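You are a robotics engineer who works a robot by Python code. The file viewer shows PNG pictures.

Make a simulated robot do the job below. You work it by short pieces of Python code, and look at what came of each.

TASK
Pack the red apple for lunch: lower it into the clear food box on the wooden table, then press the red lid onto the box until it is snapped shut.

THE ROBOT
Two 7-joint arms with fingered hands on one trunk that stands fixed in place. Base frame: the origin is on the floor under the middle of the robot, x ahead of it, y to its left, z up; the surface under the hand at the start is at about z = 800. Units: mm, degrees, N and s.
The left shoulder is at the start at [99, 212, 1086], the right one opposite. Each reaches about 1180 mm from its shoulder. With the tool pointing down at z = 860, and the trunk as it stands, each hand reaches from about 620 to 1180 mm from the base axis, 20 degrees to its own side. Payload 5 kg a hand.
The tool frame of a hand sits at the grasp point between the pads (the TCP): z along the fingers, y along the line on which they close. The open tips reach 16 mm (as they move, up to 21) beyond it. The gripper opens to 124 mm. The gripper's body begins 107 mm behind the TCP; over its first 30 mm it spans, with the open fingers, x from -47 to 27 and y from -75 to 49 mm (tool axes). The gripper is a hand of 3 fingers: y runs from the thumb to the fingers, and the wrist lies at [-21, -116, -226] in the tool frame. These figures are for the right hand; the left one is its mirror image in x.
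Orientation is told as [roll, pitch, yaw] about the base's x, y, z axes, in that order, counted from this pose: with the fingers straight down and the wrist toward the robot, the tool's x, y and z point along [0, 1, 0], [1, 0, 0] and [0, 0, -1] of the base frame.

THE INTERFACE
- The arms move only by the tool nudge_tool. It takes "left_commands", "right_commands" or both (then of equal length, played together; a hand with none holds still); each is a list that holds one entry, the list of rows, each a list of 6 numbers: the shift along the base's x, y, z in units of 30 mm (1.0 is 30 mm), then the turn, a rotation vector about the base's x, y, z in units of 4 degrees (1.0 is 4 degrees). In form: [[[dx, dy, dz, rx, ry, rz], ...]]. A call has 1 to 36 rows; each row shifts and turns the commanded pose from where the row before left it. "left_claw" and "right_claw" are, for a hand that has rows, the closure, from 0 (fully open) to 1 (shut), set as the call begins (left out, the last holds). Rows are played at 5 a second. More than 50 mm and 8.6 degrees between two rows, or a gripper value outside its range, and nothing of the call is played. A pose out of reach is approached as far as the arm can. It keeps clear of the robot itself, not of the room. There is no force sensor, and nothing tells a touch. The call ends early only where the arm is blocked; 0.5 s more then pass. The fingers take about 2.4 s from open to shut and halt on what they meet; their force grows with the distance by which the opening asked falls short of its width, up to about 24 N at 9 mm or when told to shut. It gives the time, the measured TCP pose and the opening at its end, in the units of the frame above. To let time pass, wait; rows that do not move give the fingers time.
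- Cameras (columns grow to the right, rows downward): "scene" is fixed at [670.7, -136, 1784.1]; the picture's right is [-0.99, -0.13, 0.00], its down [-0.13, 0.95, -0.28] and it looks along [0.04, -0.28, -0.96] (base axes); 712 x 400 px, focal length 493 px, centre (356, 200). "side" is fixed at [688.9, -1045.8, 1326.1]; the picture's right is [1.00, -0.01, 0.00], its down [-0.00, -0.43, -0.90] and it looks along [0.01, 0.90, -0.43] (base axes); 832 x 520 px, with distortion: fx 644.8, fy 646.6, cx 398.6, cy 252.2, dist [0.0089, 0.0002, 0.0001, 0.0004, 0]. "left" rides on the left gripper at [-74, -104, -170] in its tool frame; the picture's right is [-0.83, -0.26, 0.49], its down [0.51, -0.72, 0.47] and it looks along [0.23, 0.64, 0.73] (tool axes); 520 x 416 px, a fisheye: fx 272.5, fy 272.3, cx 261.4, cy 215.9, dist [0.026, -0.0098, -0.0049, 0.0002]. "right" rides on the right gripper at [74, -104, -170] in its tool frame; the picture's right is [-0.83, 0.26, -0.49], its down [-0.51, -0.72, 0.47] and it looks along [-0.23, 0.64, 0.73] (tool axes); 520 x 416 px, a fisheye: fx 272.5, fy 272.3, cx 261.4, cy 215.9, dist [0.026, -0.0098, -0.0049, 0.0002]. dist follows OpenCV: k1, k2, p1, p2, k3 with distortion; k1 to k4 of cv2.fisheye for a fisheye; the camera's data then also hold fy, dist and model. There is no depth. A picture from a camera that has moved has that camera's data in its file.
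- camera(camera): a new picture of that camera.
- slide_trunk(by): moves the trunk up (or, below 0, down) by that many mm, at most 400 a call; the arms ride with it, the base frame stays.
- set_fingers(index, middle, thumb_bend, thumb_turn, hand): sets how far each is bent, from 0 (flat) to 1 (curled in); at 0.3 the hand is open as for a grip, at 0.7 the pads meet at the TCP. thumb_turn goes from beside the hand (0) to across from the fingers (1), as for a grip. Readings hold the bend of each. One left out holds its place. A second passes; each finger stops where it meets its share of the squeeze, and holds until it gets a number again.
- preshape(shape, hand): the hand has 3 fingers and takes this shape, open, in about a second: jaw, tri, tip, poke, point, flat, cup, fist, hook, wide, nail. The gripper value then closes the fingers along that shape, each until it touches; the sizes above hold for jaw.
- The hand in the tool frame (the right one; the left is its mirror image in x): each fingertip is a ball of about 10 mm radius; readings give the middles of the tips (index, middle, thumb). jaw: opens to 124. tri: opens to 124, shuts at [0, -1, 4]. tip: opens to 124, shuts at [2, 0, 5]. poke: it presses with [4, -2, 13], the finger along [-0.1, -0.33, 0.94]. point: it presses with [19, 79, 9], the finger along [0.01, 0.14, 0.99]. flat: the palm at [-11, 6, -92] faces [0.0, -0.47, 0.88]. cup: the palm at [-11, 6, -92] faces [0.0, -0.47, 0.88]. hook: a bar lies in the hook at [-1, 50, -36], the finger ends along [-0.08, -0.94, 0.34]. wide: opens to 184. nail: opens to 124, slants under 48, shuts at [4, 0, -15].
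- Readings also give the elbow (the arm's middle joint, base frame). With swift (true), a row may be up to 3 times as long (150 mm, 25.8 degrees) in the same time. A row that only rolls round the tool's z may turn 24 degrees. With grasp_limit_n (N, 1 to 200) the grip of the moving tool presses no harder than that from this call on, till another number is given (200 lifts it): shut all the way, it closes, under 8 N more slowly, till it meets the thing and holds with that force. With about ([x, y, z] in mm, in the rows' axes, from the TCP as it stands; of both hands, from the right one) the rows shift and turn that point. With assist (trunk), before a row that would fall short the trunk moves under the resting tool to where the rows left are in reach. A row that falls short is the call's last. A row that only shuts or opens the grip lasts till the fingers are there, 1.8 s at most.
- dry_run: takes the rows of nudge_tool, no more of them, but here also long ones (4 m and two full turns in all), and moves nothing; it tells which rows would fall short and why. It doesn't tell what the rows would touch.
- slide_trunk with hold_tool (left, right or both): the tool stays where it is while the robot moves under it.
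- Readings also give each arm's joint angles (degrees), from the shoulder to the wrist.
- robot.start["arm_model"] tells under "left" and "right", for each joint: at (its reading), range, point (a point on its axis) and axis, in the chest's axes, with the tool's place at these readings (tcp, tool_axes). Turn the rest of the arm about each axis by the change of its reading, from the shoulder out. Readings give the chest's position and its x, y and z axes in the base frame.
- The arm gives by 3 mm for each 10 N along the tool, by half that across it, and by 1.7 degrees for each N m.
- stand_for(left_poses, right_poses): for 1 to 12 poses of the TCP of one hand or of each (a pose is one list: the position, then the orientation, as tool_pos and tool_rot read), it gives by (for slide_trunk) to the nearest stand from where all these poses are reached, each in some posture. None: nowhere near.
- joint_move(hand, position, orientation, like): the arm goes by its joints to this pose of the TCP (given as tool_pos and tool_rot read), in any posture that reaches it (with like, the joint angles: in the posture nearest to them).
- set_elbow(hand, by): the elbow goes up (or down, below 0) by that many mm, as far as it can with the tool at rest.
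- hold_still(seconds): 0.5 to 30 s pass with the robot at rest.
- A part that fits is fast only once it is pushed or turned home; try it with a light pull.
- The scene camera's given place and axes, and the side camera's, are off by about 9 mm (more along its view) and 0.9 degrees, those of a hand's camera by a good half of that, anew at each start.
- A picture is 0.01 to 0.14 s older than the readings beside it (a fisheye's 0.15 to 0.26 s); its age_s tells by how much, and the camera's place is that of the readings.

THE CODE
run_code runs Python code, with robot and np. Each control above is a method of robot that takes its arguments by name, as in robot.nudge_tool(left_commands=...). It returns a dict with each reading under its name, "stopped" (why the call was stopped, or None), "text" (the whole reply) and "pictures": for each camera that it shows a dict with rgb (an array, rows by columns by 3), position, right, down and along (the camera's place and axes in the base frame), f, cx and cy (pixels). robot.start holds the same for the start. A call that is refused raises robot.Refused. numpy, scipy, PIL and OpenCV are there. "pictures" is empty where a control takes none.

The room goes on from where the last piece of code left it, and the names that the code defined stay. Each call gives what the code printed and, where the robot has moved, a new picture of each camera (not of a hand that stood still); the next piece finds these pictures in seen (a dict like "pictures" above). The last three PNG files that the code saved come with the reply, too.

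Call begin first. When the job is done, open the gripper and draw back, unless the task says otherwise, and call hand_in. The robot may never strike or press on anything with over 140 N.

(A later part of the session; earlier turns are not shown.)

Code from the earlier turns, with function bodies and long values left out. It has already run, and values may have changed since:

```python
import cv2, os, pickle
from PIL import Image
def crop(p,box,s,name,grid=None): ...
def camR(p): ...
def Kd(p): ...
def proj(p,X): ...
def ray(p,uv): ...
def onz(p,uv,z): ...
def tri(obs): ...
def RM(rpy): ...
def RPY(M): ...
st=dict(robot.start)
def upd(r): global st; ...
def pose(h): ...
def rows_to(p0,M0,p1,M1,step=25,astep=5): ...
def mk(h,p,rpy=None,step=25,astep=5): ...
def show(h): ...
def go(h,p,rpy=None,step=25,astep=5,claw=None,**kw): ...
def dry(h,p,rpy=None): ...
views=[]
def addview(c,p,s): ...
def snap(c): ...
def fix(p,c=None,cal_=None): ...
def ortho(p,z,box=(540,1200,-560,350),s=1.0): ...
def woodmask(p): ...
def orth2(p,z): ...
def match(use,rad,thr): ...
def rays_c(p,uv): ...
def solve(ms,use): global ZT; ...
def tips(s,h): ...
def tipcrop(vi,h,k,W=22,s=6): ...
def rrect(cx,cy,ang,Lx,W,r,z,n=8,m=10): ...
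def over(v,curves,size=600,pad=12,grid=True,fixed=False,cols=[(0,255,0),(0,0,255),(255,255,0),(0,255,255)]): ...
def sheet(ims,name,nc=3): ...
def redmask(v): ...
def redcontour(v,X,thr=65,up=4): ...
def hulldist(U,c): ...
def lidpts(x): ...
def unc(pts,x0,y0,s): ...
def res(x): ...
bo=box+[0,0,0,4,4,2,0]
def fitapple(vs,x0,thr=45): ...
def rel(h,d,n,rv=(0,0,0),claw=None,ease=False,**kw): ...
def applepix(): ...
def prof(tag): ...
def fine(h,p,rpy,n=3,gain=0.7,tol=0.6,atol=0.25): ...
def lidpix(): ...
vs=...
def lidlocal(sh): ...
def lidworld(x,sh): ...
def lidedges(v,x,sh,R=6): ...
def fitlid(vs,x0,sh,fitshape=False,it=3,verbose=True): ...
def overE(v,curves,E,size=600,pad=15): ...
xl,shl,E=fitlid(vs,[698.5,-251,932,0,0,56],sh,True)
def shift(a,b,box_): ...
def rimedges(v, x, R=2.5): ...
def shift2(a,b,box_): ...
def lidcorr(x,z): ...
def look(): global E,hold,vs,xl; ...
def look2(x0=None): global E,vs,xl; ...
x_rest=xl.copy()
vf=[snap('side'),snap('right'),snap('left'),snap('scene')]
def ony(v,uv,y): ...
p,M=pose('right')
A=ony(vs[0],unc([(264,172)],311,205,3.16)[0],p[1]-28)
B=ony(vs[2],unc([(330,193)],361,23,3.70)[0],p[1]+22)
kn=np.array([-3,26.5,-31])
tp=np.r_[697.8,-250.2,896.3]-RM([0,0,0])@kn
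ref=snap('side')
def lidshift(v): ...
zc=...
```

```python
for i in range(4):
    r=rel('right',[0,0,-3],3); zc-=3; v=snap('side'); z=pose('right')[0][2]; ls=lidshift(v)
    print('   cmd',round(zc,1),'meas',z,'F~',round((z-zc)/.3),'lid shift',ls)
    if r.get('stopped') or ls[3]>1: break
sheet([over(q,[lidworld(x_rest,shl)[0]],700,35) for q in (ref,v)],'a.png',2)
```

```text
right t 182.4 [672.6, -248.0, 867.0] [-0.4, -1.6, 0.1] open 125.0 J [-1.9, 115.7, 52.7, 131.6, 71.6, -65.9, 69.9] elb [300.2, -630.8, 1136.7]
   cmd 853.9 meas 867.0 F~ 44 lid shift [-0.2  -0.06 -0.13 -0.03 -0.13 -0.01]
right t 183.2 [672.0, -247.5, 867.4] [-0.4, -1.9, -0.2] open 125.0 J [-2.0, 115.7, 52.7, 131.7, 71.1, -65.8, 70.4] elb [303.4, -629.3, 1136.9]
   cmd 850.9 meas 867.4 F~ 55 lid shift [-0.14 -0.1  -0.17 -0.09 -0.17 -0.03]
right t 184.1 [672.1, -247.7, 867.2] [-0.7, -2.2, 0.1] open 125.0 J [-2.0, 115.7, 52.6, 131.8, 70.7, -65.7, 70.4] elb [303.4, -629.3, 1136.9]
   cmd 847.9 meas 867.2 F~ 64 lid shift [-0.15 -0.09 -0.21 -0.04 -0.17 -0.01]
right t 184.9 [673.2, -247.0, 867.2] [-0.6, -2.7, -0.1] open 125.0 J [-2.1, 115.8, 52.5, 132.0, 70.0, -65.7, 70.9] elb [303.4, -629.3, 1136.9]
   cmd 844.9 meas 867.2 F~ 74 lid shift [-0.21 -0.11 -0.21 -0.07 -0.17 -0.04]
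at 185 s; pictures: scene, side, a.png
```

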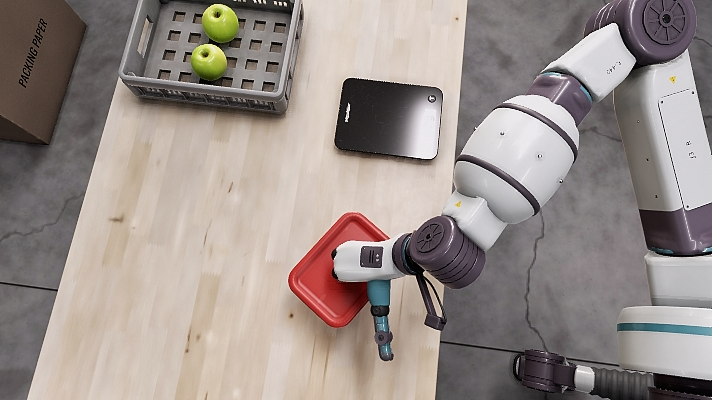

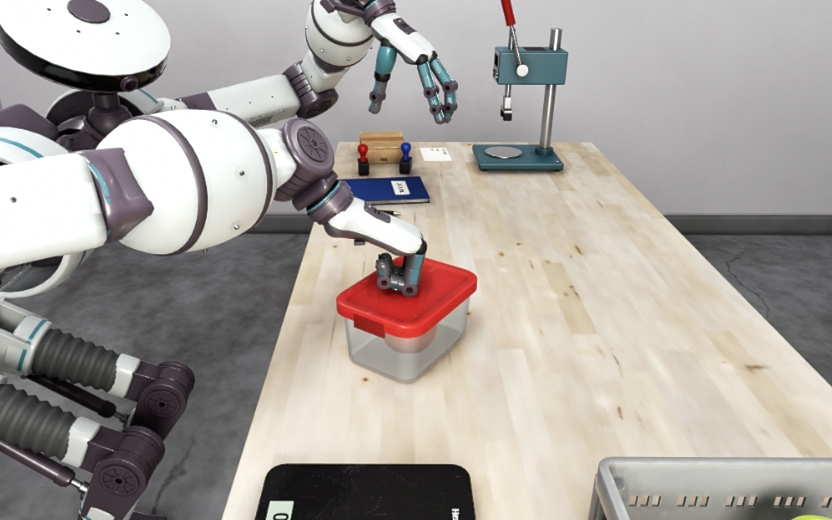

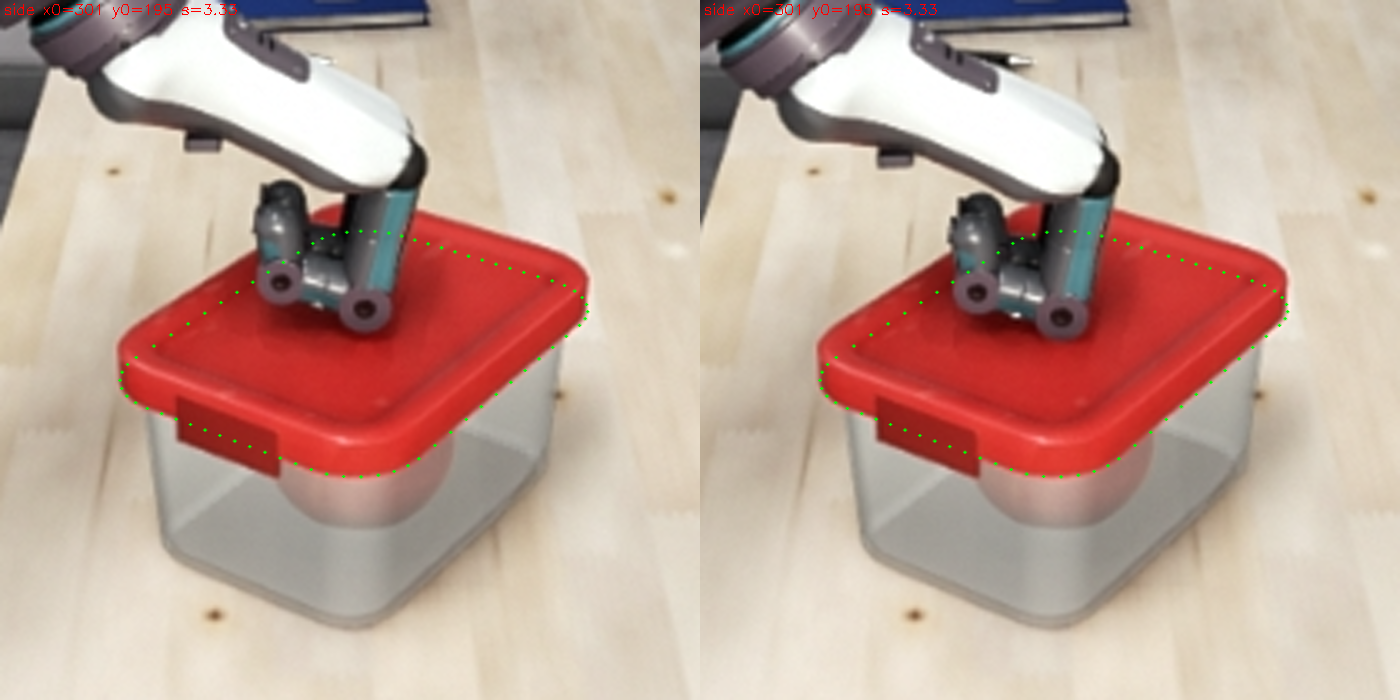

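```python
rel('right',[0,0,28],8); v=snap('side'); print(lidshift(v))
rel('right',[0,0,90],8,ease=True)
upd(robot.set_fingers(thumb_bend=0.2,thumb_turn=0.9,hand='right'))
upd(robot.preshape(shape='wide',hand='right'))
go('right',[698.3,-249.5,960],[0,-0.5,-34.2],step=15,claw=0.11)
look2(x_rest)
sheet([over(v,[rrect(*bo),lidworld(xl,shl)[0]],700,25) for v in vs],'a.png',2)
```

```text
right t 186.9 [670.4, -246.1, 872.8] [0.1, -0.1, 0.1] open 125.0 J [-0.8, 116.0, 52.7, 131.0, 74.6, -66.1, 68.7] elb [298.2, -630.3, 1138.0]
[-0.14 -0.12 -0.17 -0.11 -0.16 -0.15]
right t 189.0 [670.9, -248.1, 962.7] [0.0, -0.1, 0.1] open 125.0 J [4.1, 117.4, 58.4, 126.3, 85.3, -71.5, 62.3] elb [289.8, -624.0, 1166.4]
right t 193.2 [698.2, -249.8, 959.2] [0.1, -0.5, -34.5] open 162.8 J [3.8, 129.3, 55.0, 122.5, 83.2, -86.0, 98.2] elb [338.9, -564.0, 1230.3]
lid [ 697.39 -249.54  883.74   -0.22    0.06   55.57] [189.03 139.26  29.72  16.95] [91, 61, 91, 71] 0.23
at 193 s; pictures: scene, right, left, side, a.png
```

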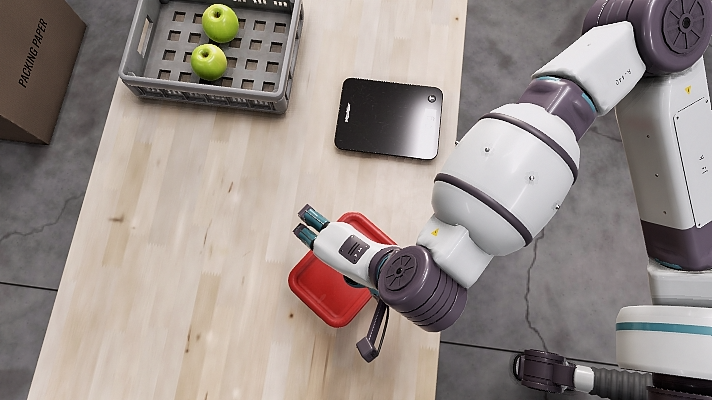

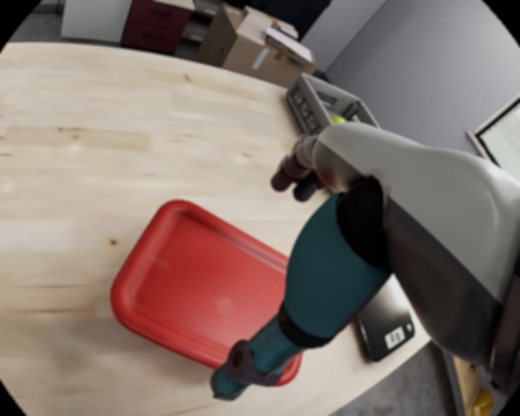

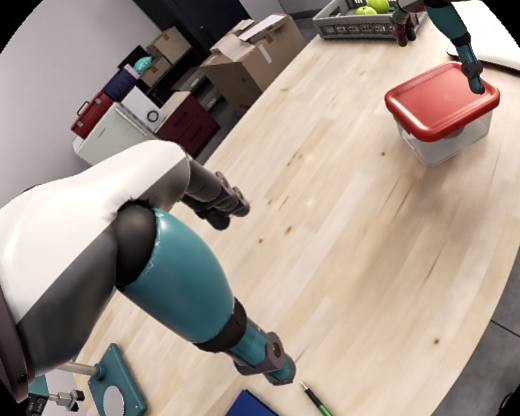

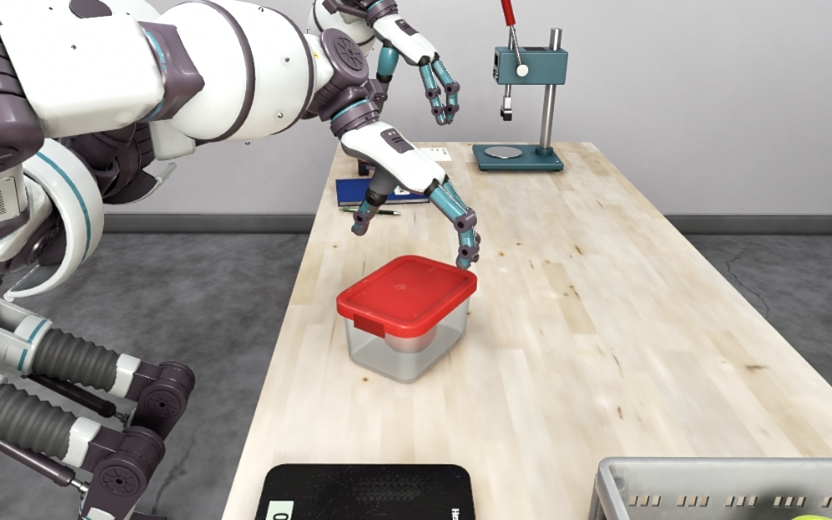

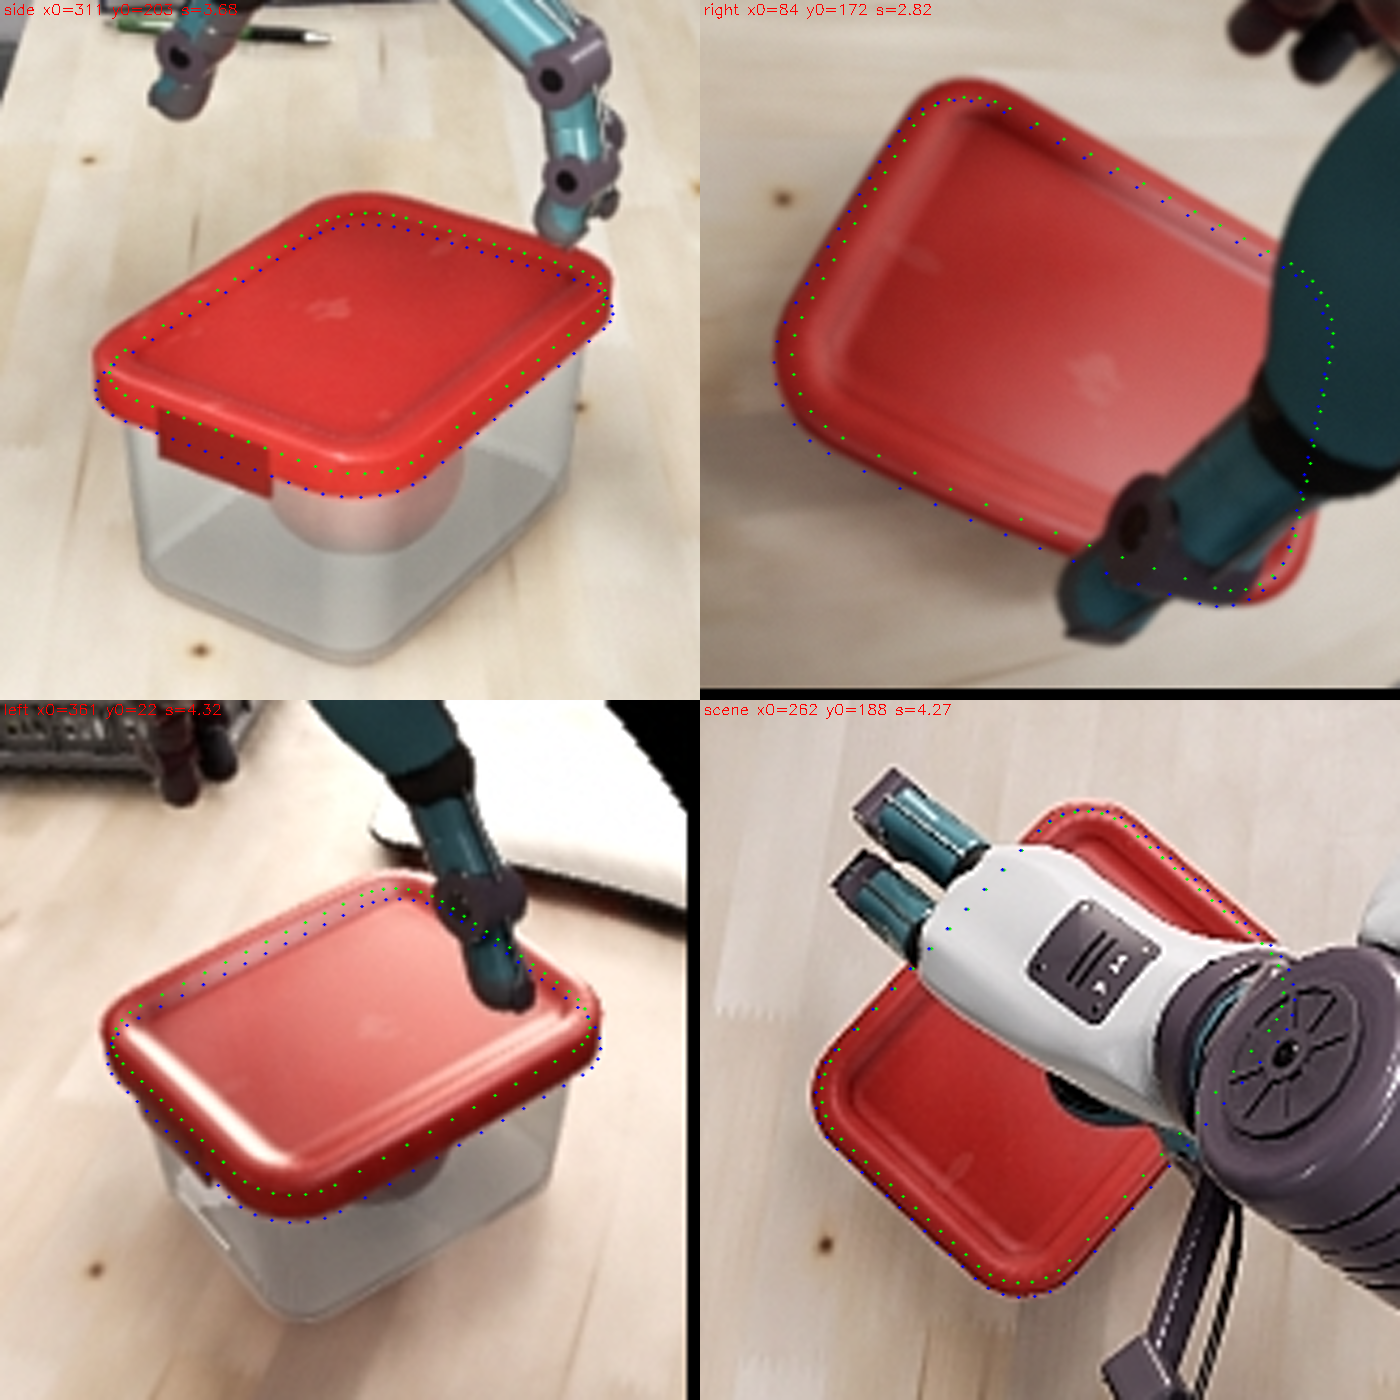

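```python
p,_=pose('right'); rel('right',[0,0,891.5-p[2]],10,ease=True)
rel('right',[0,0,0],4,claw=0.2,grasp_limit_n=14); rel('right',[0,0,0],5,claw=0.4)
print(tips(st,'right'))
b0=snap('side'); l0=snap('left')
rel('right',[0,0,7],6)
b1=snap('side'); l1=snap('left')
print('lid',lidshift(b0),lidshift(b1))
for bx in [(335,340,375,372),(385,362,440,390),(445,325,480,355)]:
    try: print('box',shift2(b0,b1,bx))
    except Exception as e: print('ecc fail')
base=rrect(698.4,-250.6,55.85,164,115,20,801.2)
sheet([over(q,[lidworld(x_rest,shl)[0],base],700,25) for q in (b0,b1,l0,l1)],'a.png',2)
```

```text
right t 195.4 [697.7, -248.8, 893.3] [0.0, -0.5, -34.4] open 163.1 J [-0.8, 128.9, 52.1, 125.9, 76.8, -83.0, 103.5] elb [357.0, -563.6, 1207.3]
right t 197.2 [697.7, -248.7, 893.5] [0.0, -0.5, -34.4] open 146.8 J [-0.8, 128.9, 52.1, 125.9, 76.8, -83.0, 103.5] elb [357.0, -563.6, 1207.3]
right t 199.0 [697.4, -248.5, 893.8] [0.1, -0.6, -34.4] open 137.2 J [-0.8, 128.9, 52.1, 126.0, 76.8, -83.0, 103.6] elb [357.0, -563.6, 1207.3]
[[ 766.77 -286.3   894.54]
 [ 752.88 -304.66  893.39]
 [ 632.68 -203.7   894.28]]
right t 200.5 [697.9, -249.3, 896.9] [0.0, -0.6, -34.5] open 137.1 J [-0.4, 128.8, 52.3, 125.8, 77.3, -83.2, 103.2] elb [354.8, -565.9, 1207.5]
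lid [ 0.17  0.07  0.29  0.02  5.64 -1.18] [ 0.75 -2.21  0.77 -2.14  6.72 -6.18]
box (0.946, array([ 0.62, -1.03], dtype=float32))
box (0.936, array([ 0.84, -0.81], dtype=float32))
box (0.831, array([ 0.57, -1.36], dtype=float32))
at 201 s; pictures: scene, right, side, a.png
```

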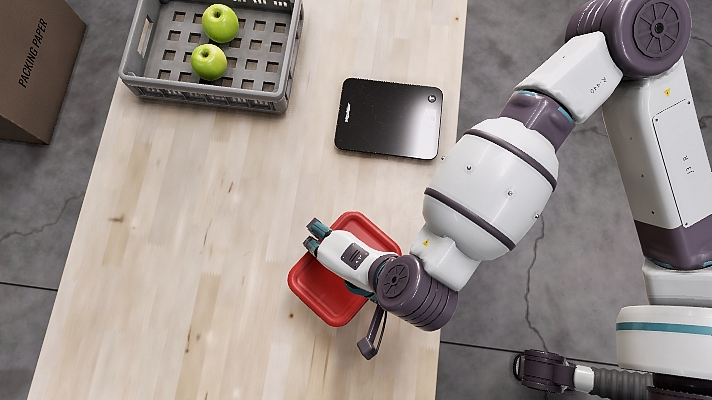

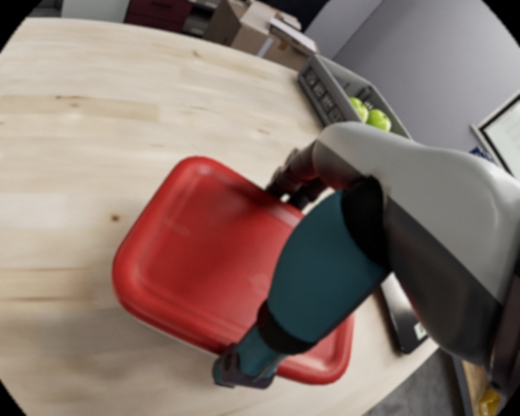

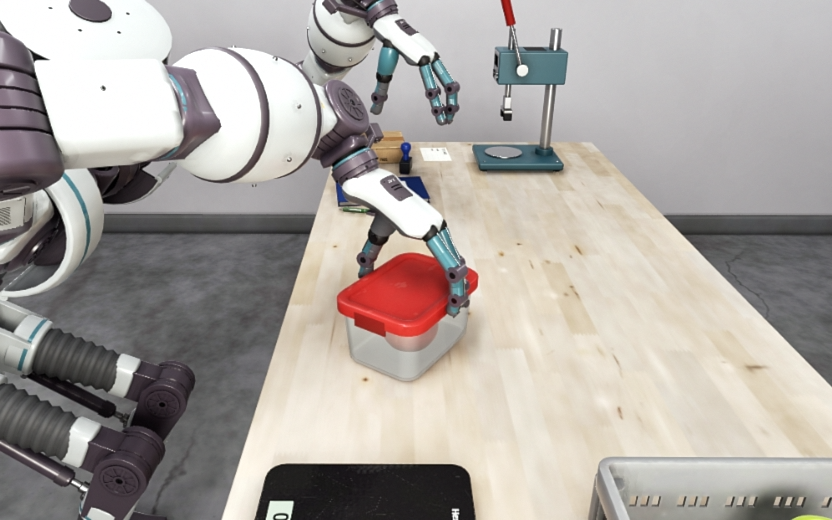

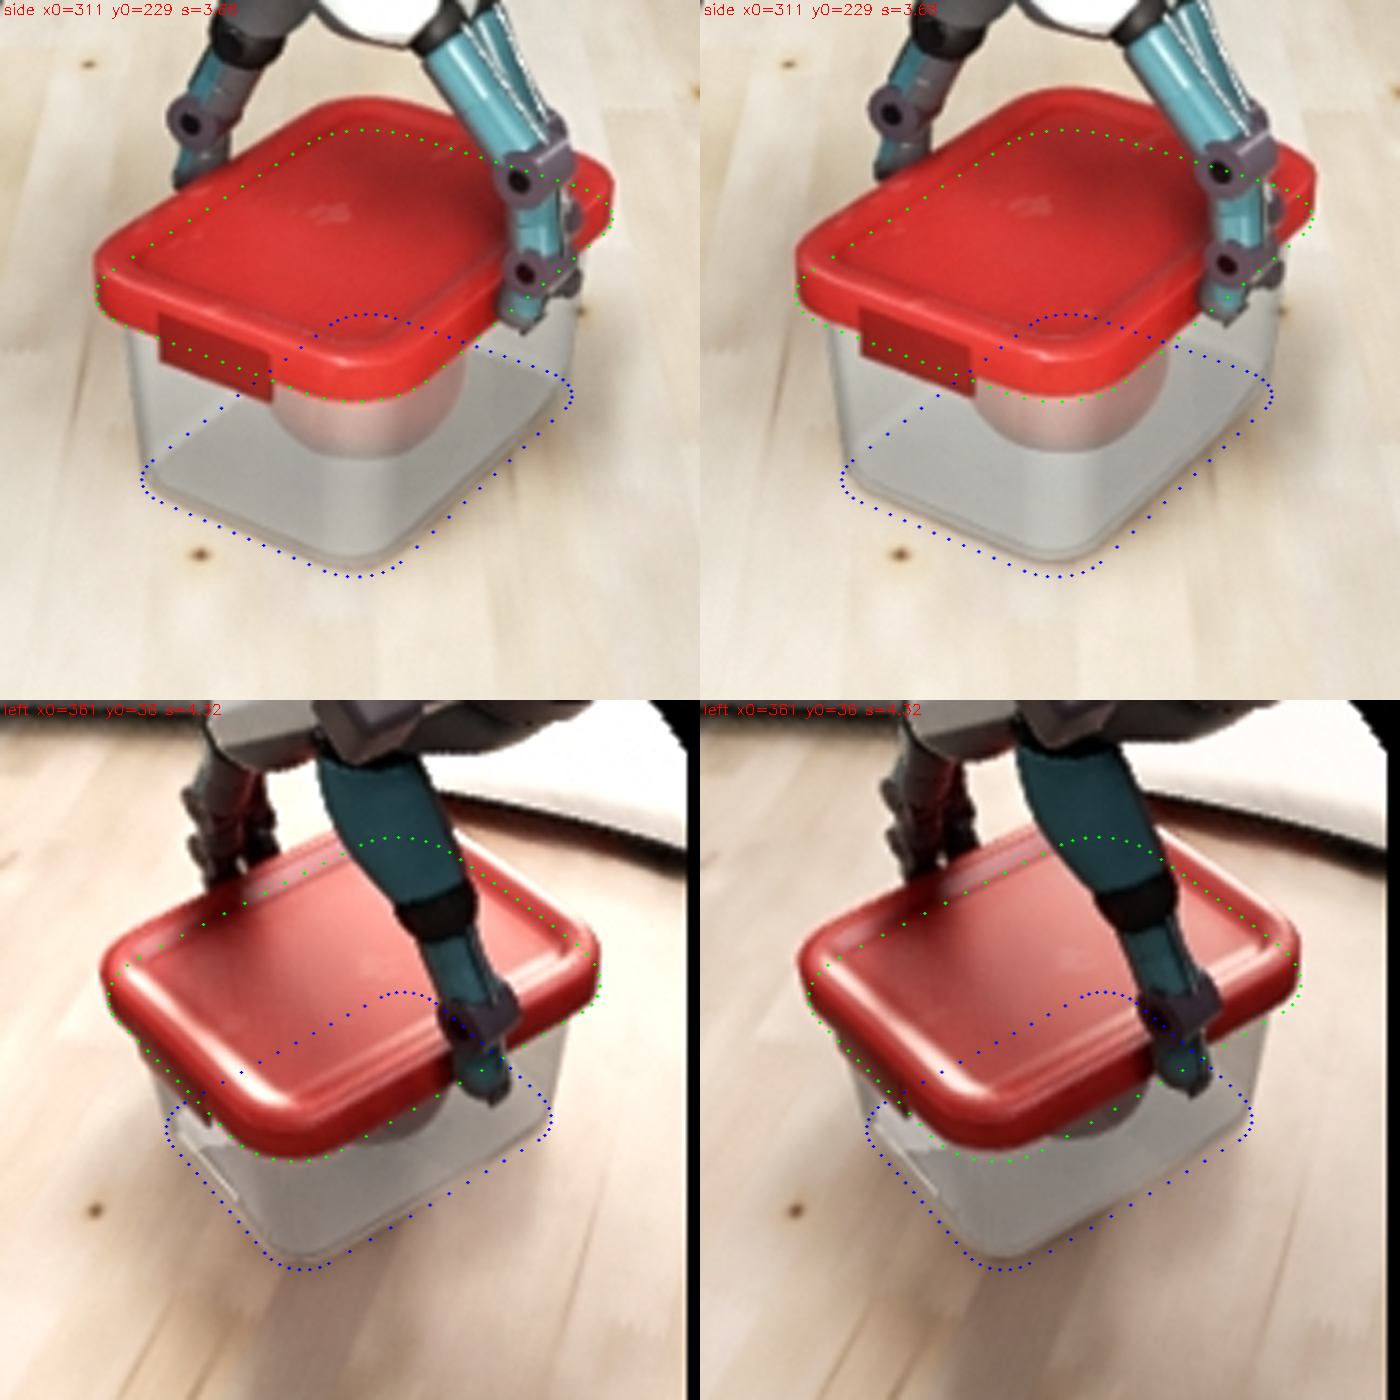

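```python
rel('right',[0,0,4],4)
b2=snap('side'); l2=snap('left'); print('lid',lidshift(b2)[:4])
for bx in [(335,340,375,372),(385,362,440,390),(445,325,480,355)]:
    try: print('box',shift2(b0,b2,bx))
    except Exception as e: print('ecc fail')
rel('right',[0,0,-11],10); b3=snap('side'); print('lid',lidshift(b3)[:4])
sheet([over(q,[lidworld(x_rest,shl)[0],base],700,25) for q in (b0,b2,b3,l2)],'a.png',2)
```

```text
right t 201.8 [699.2, -248.0, 903.5] [0.1, -0.6, -34.4] open 136.9 J [0.1, 128.9, 52.5, 125.5, 78.0, -83.4, 102.7] elb [358.0, -567.1, 1213.3]
lid [ 0.54 -9.43  0.85 -9.52]
ecc fail
ecc fail
ecc fail
right t 204.0 [698.9, -249.0, 892.5] [0.1, -0.6, -34.4] open 136.0 J [-0.5, 129.0, 51.9, 125.9, 77.0, -82.9, 103.5] elb [358.2, -566.2, 1210.8]
lid [ 0.21 -0.11  0.27 -0.11]
at 204 s; pictures: scene, right, side, a.png
```

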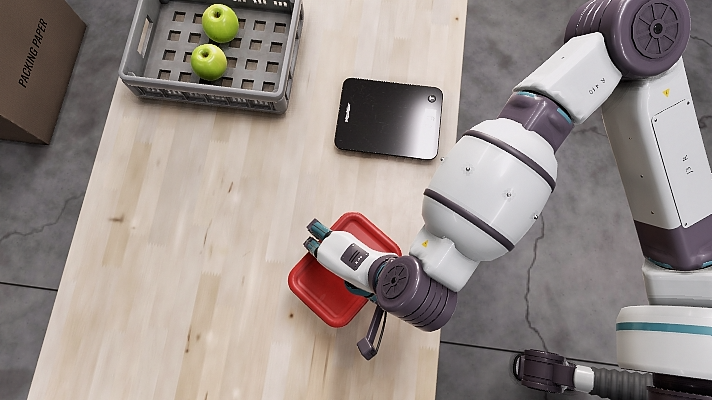

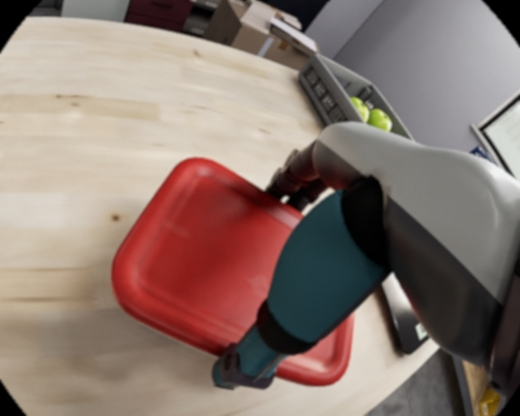

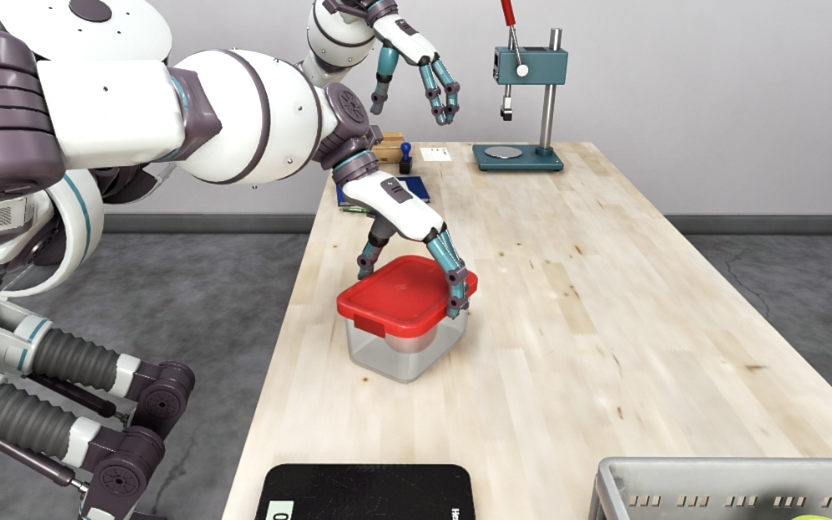

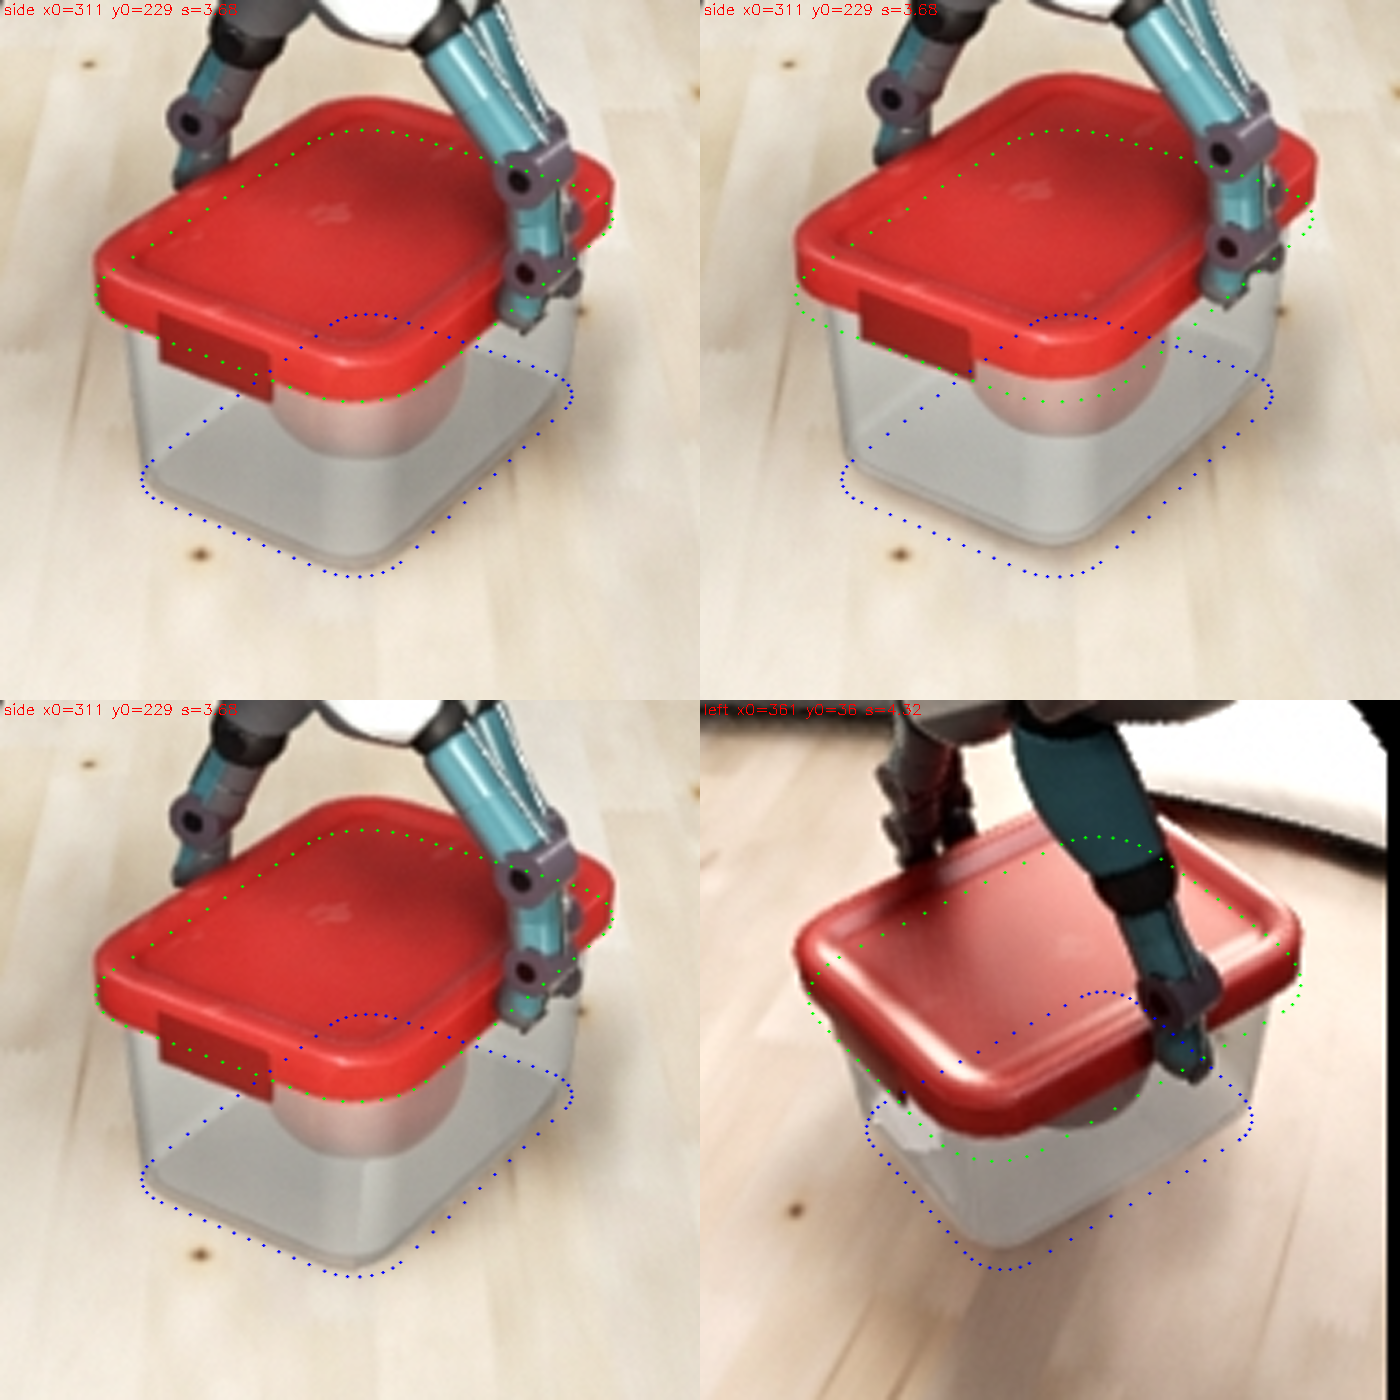

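```python
rel('right',[0,0,0],5,claw=0.2); rel('right',[0,0,0],4,claw=0.08)
rel('right',[0,0,130],12,ease=True)
go('right',[560,-500,1080],[0,0,0],step=22,claw=0.0)
upd(robot.preshape(shape='jaw',hand='right')); upd(robot.hold_still(seconds=2))
look2(x_rest)
im=np.vstack([views[5]['rgb'],vs[3]['rgb']]); Image.fromarray(im).save('b.png')
sheet([over(v,[lidworld(x_rest,shl)[0],base],600,25) for v in vs],'a.png',2)
```

```text
right t 206.0 [699.1, -248.7, 892.4] [0.1, -0.6, -34.4] open 146.1 J [-0.6, 129.0, 51.9, 125.9, 76.9, -82.8, 103.6] elb [358.2, -566.2, 1210.8]
right t 207.4 [699.1, -248.7, 892.4] [0.0, -0.6, -34.4] open 169.2 J [-0.6, 129.0, 51.9, 125.9, 76.9, -82.8, 103.6] elb [358.2, -566.2, 1210.8]
right t 210.3 [697.6, -247.6, 1021.2] [0.1, -0.6, -34.4] open 169.2 J [7.8, 130.5, 57.2, 118.5, 88.3, -88.7, 93.5] elb [325.1, -554.7, 1248.5]
right t 213.7 [561.3, -502.3, 1081.4] [-0.4, 0.0, 0.0] open 183.8 J [25.2, 91.3, 61.0, 115.6, 93.9, -96.9, 26.8] elb [153.4, -686.7, 1013.1]
lid [ 697.49 -250.07  883.67   -0.08    0.15   55.74] [189.03 139.26  29.72  16.95] [93, 116, 96, 119] 0.23
at 219 s; pictures: scene, right, side, b.png, a.png
```

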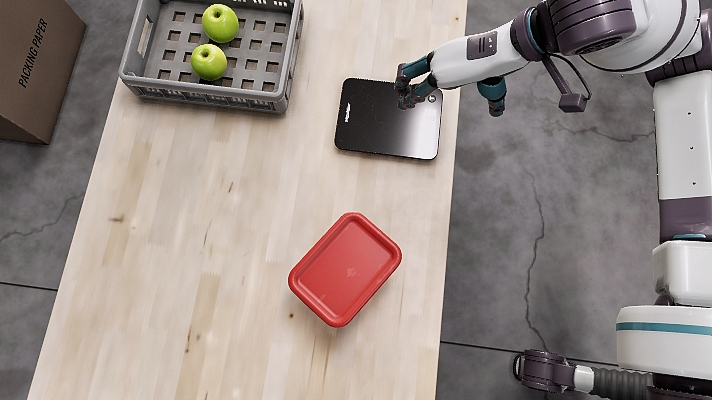

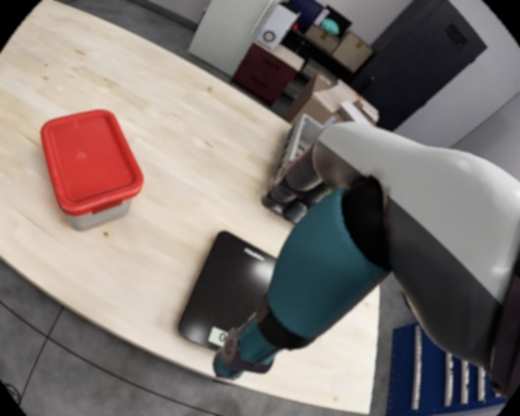

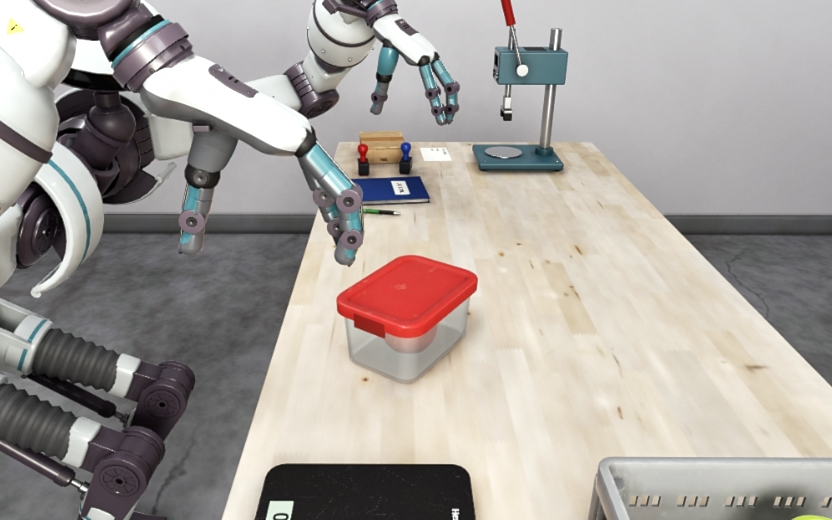

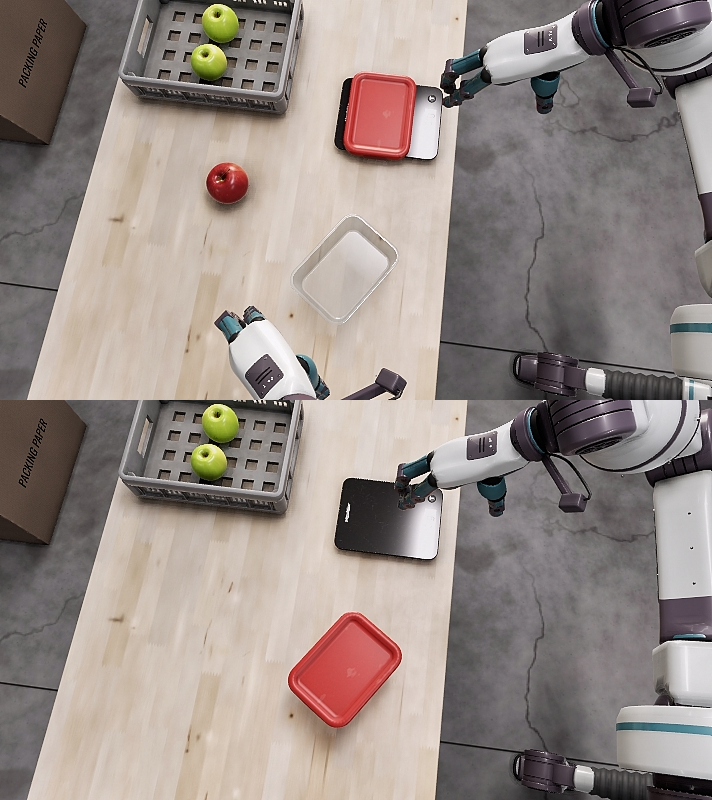

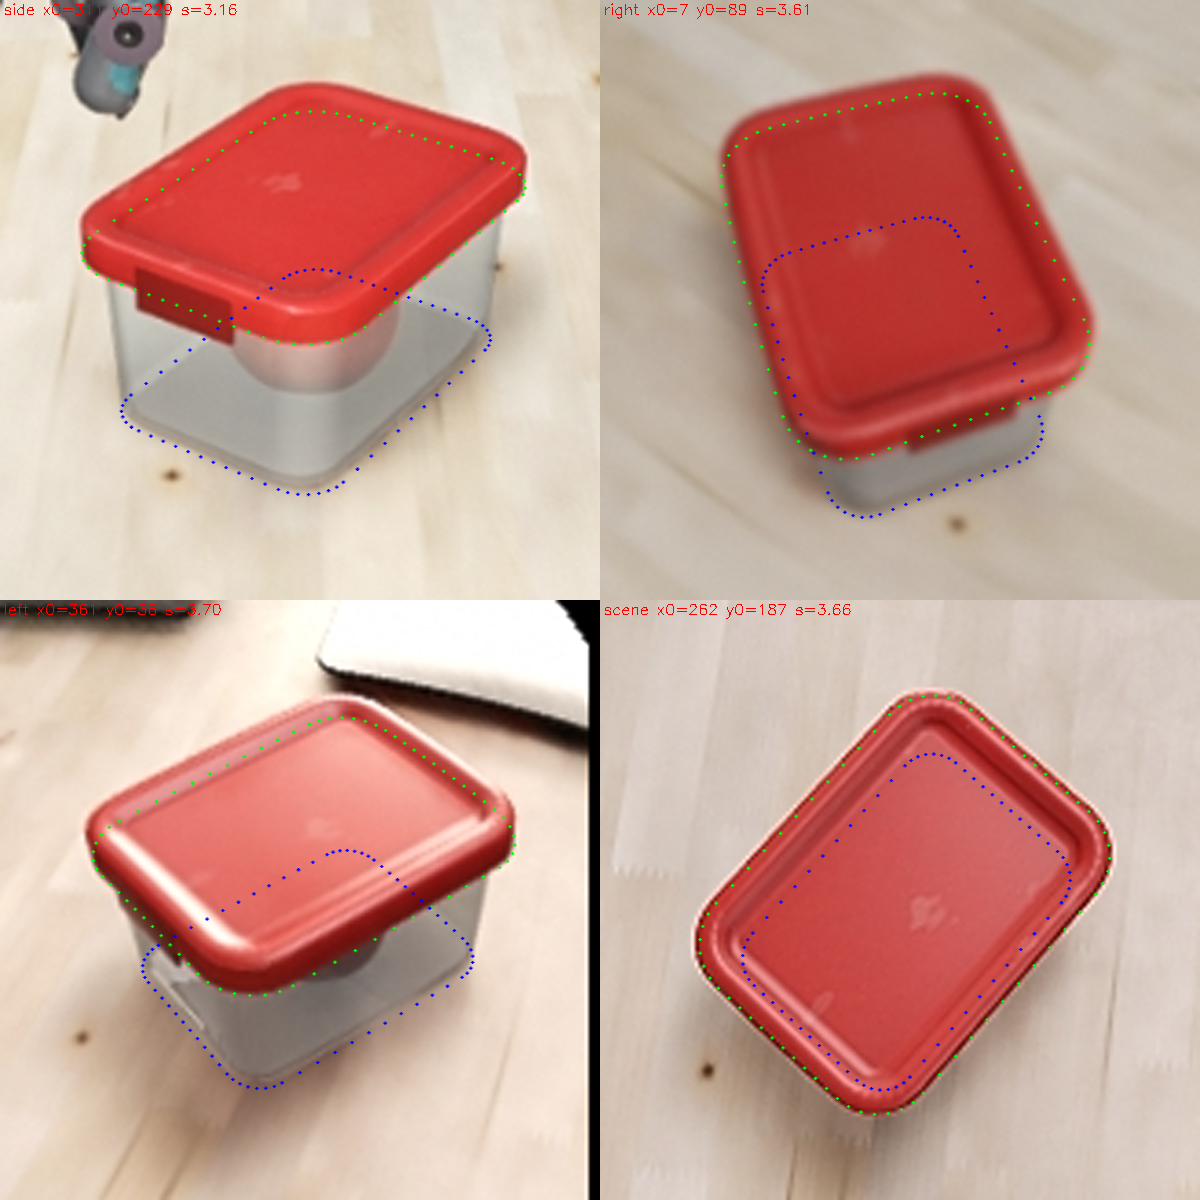

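Request:
hand_in()

```text
Handed in.
```

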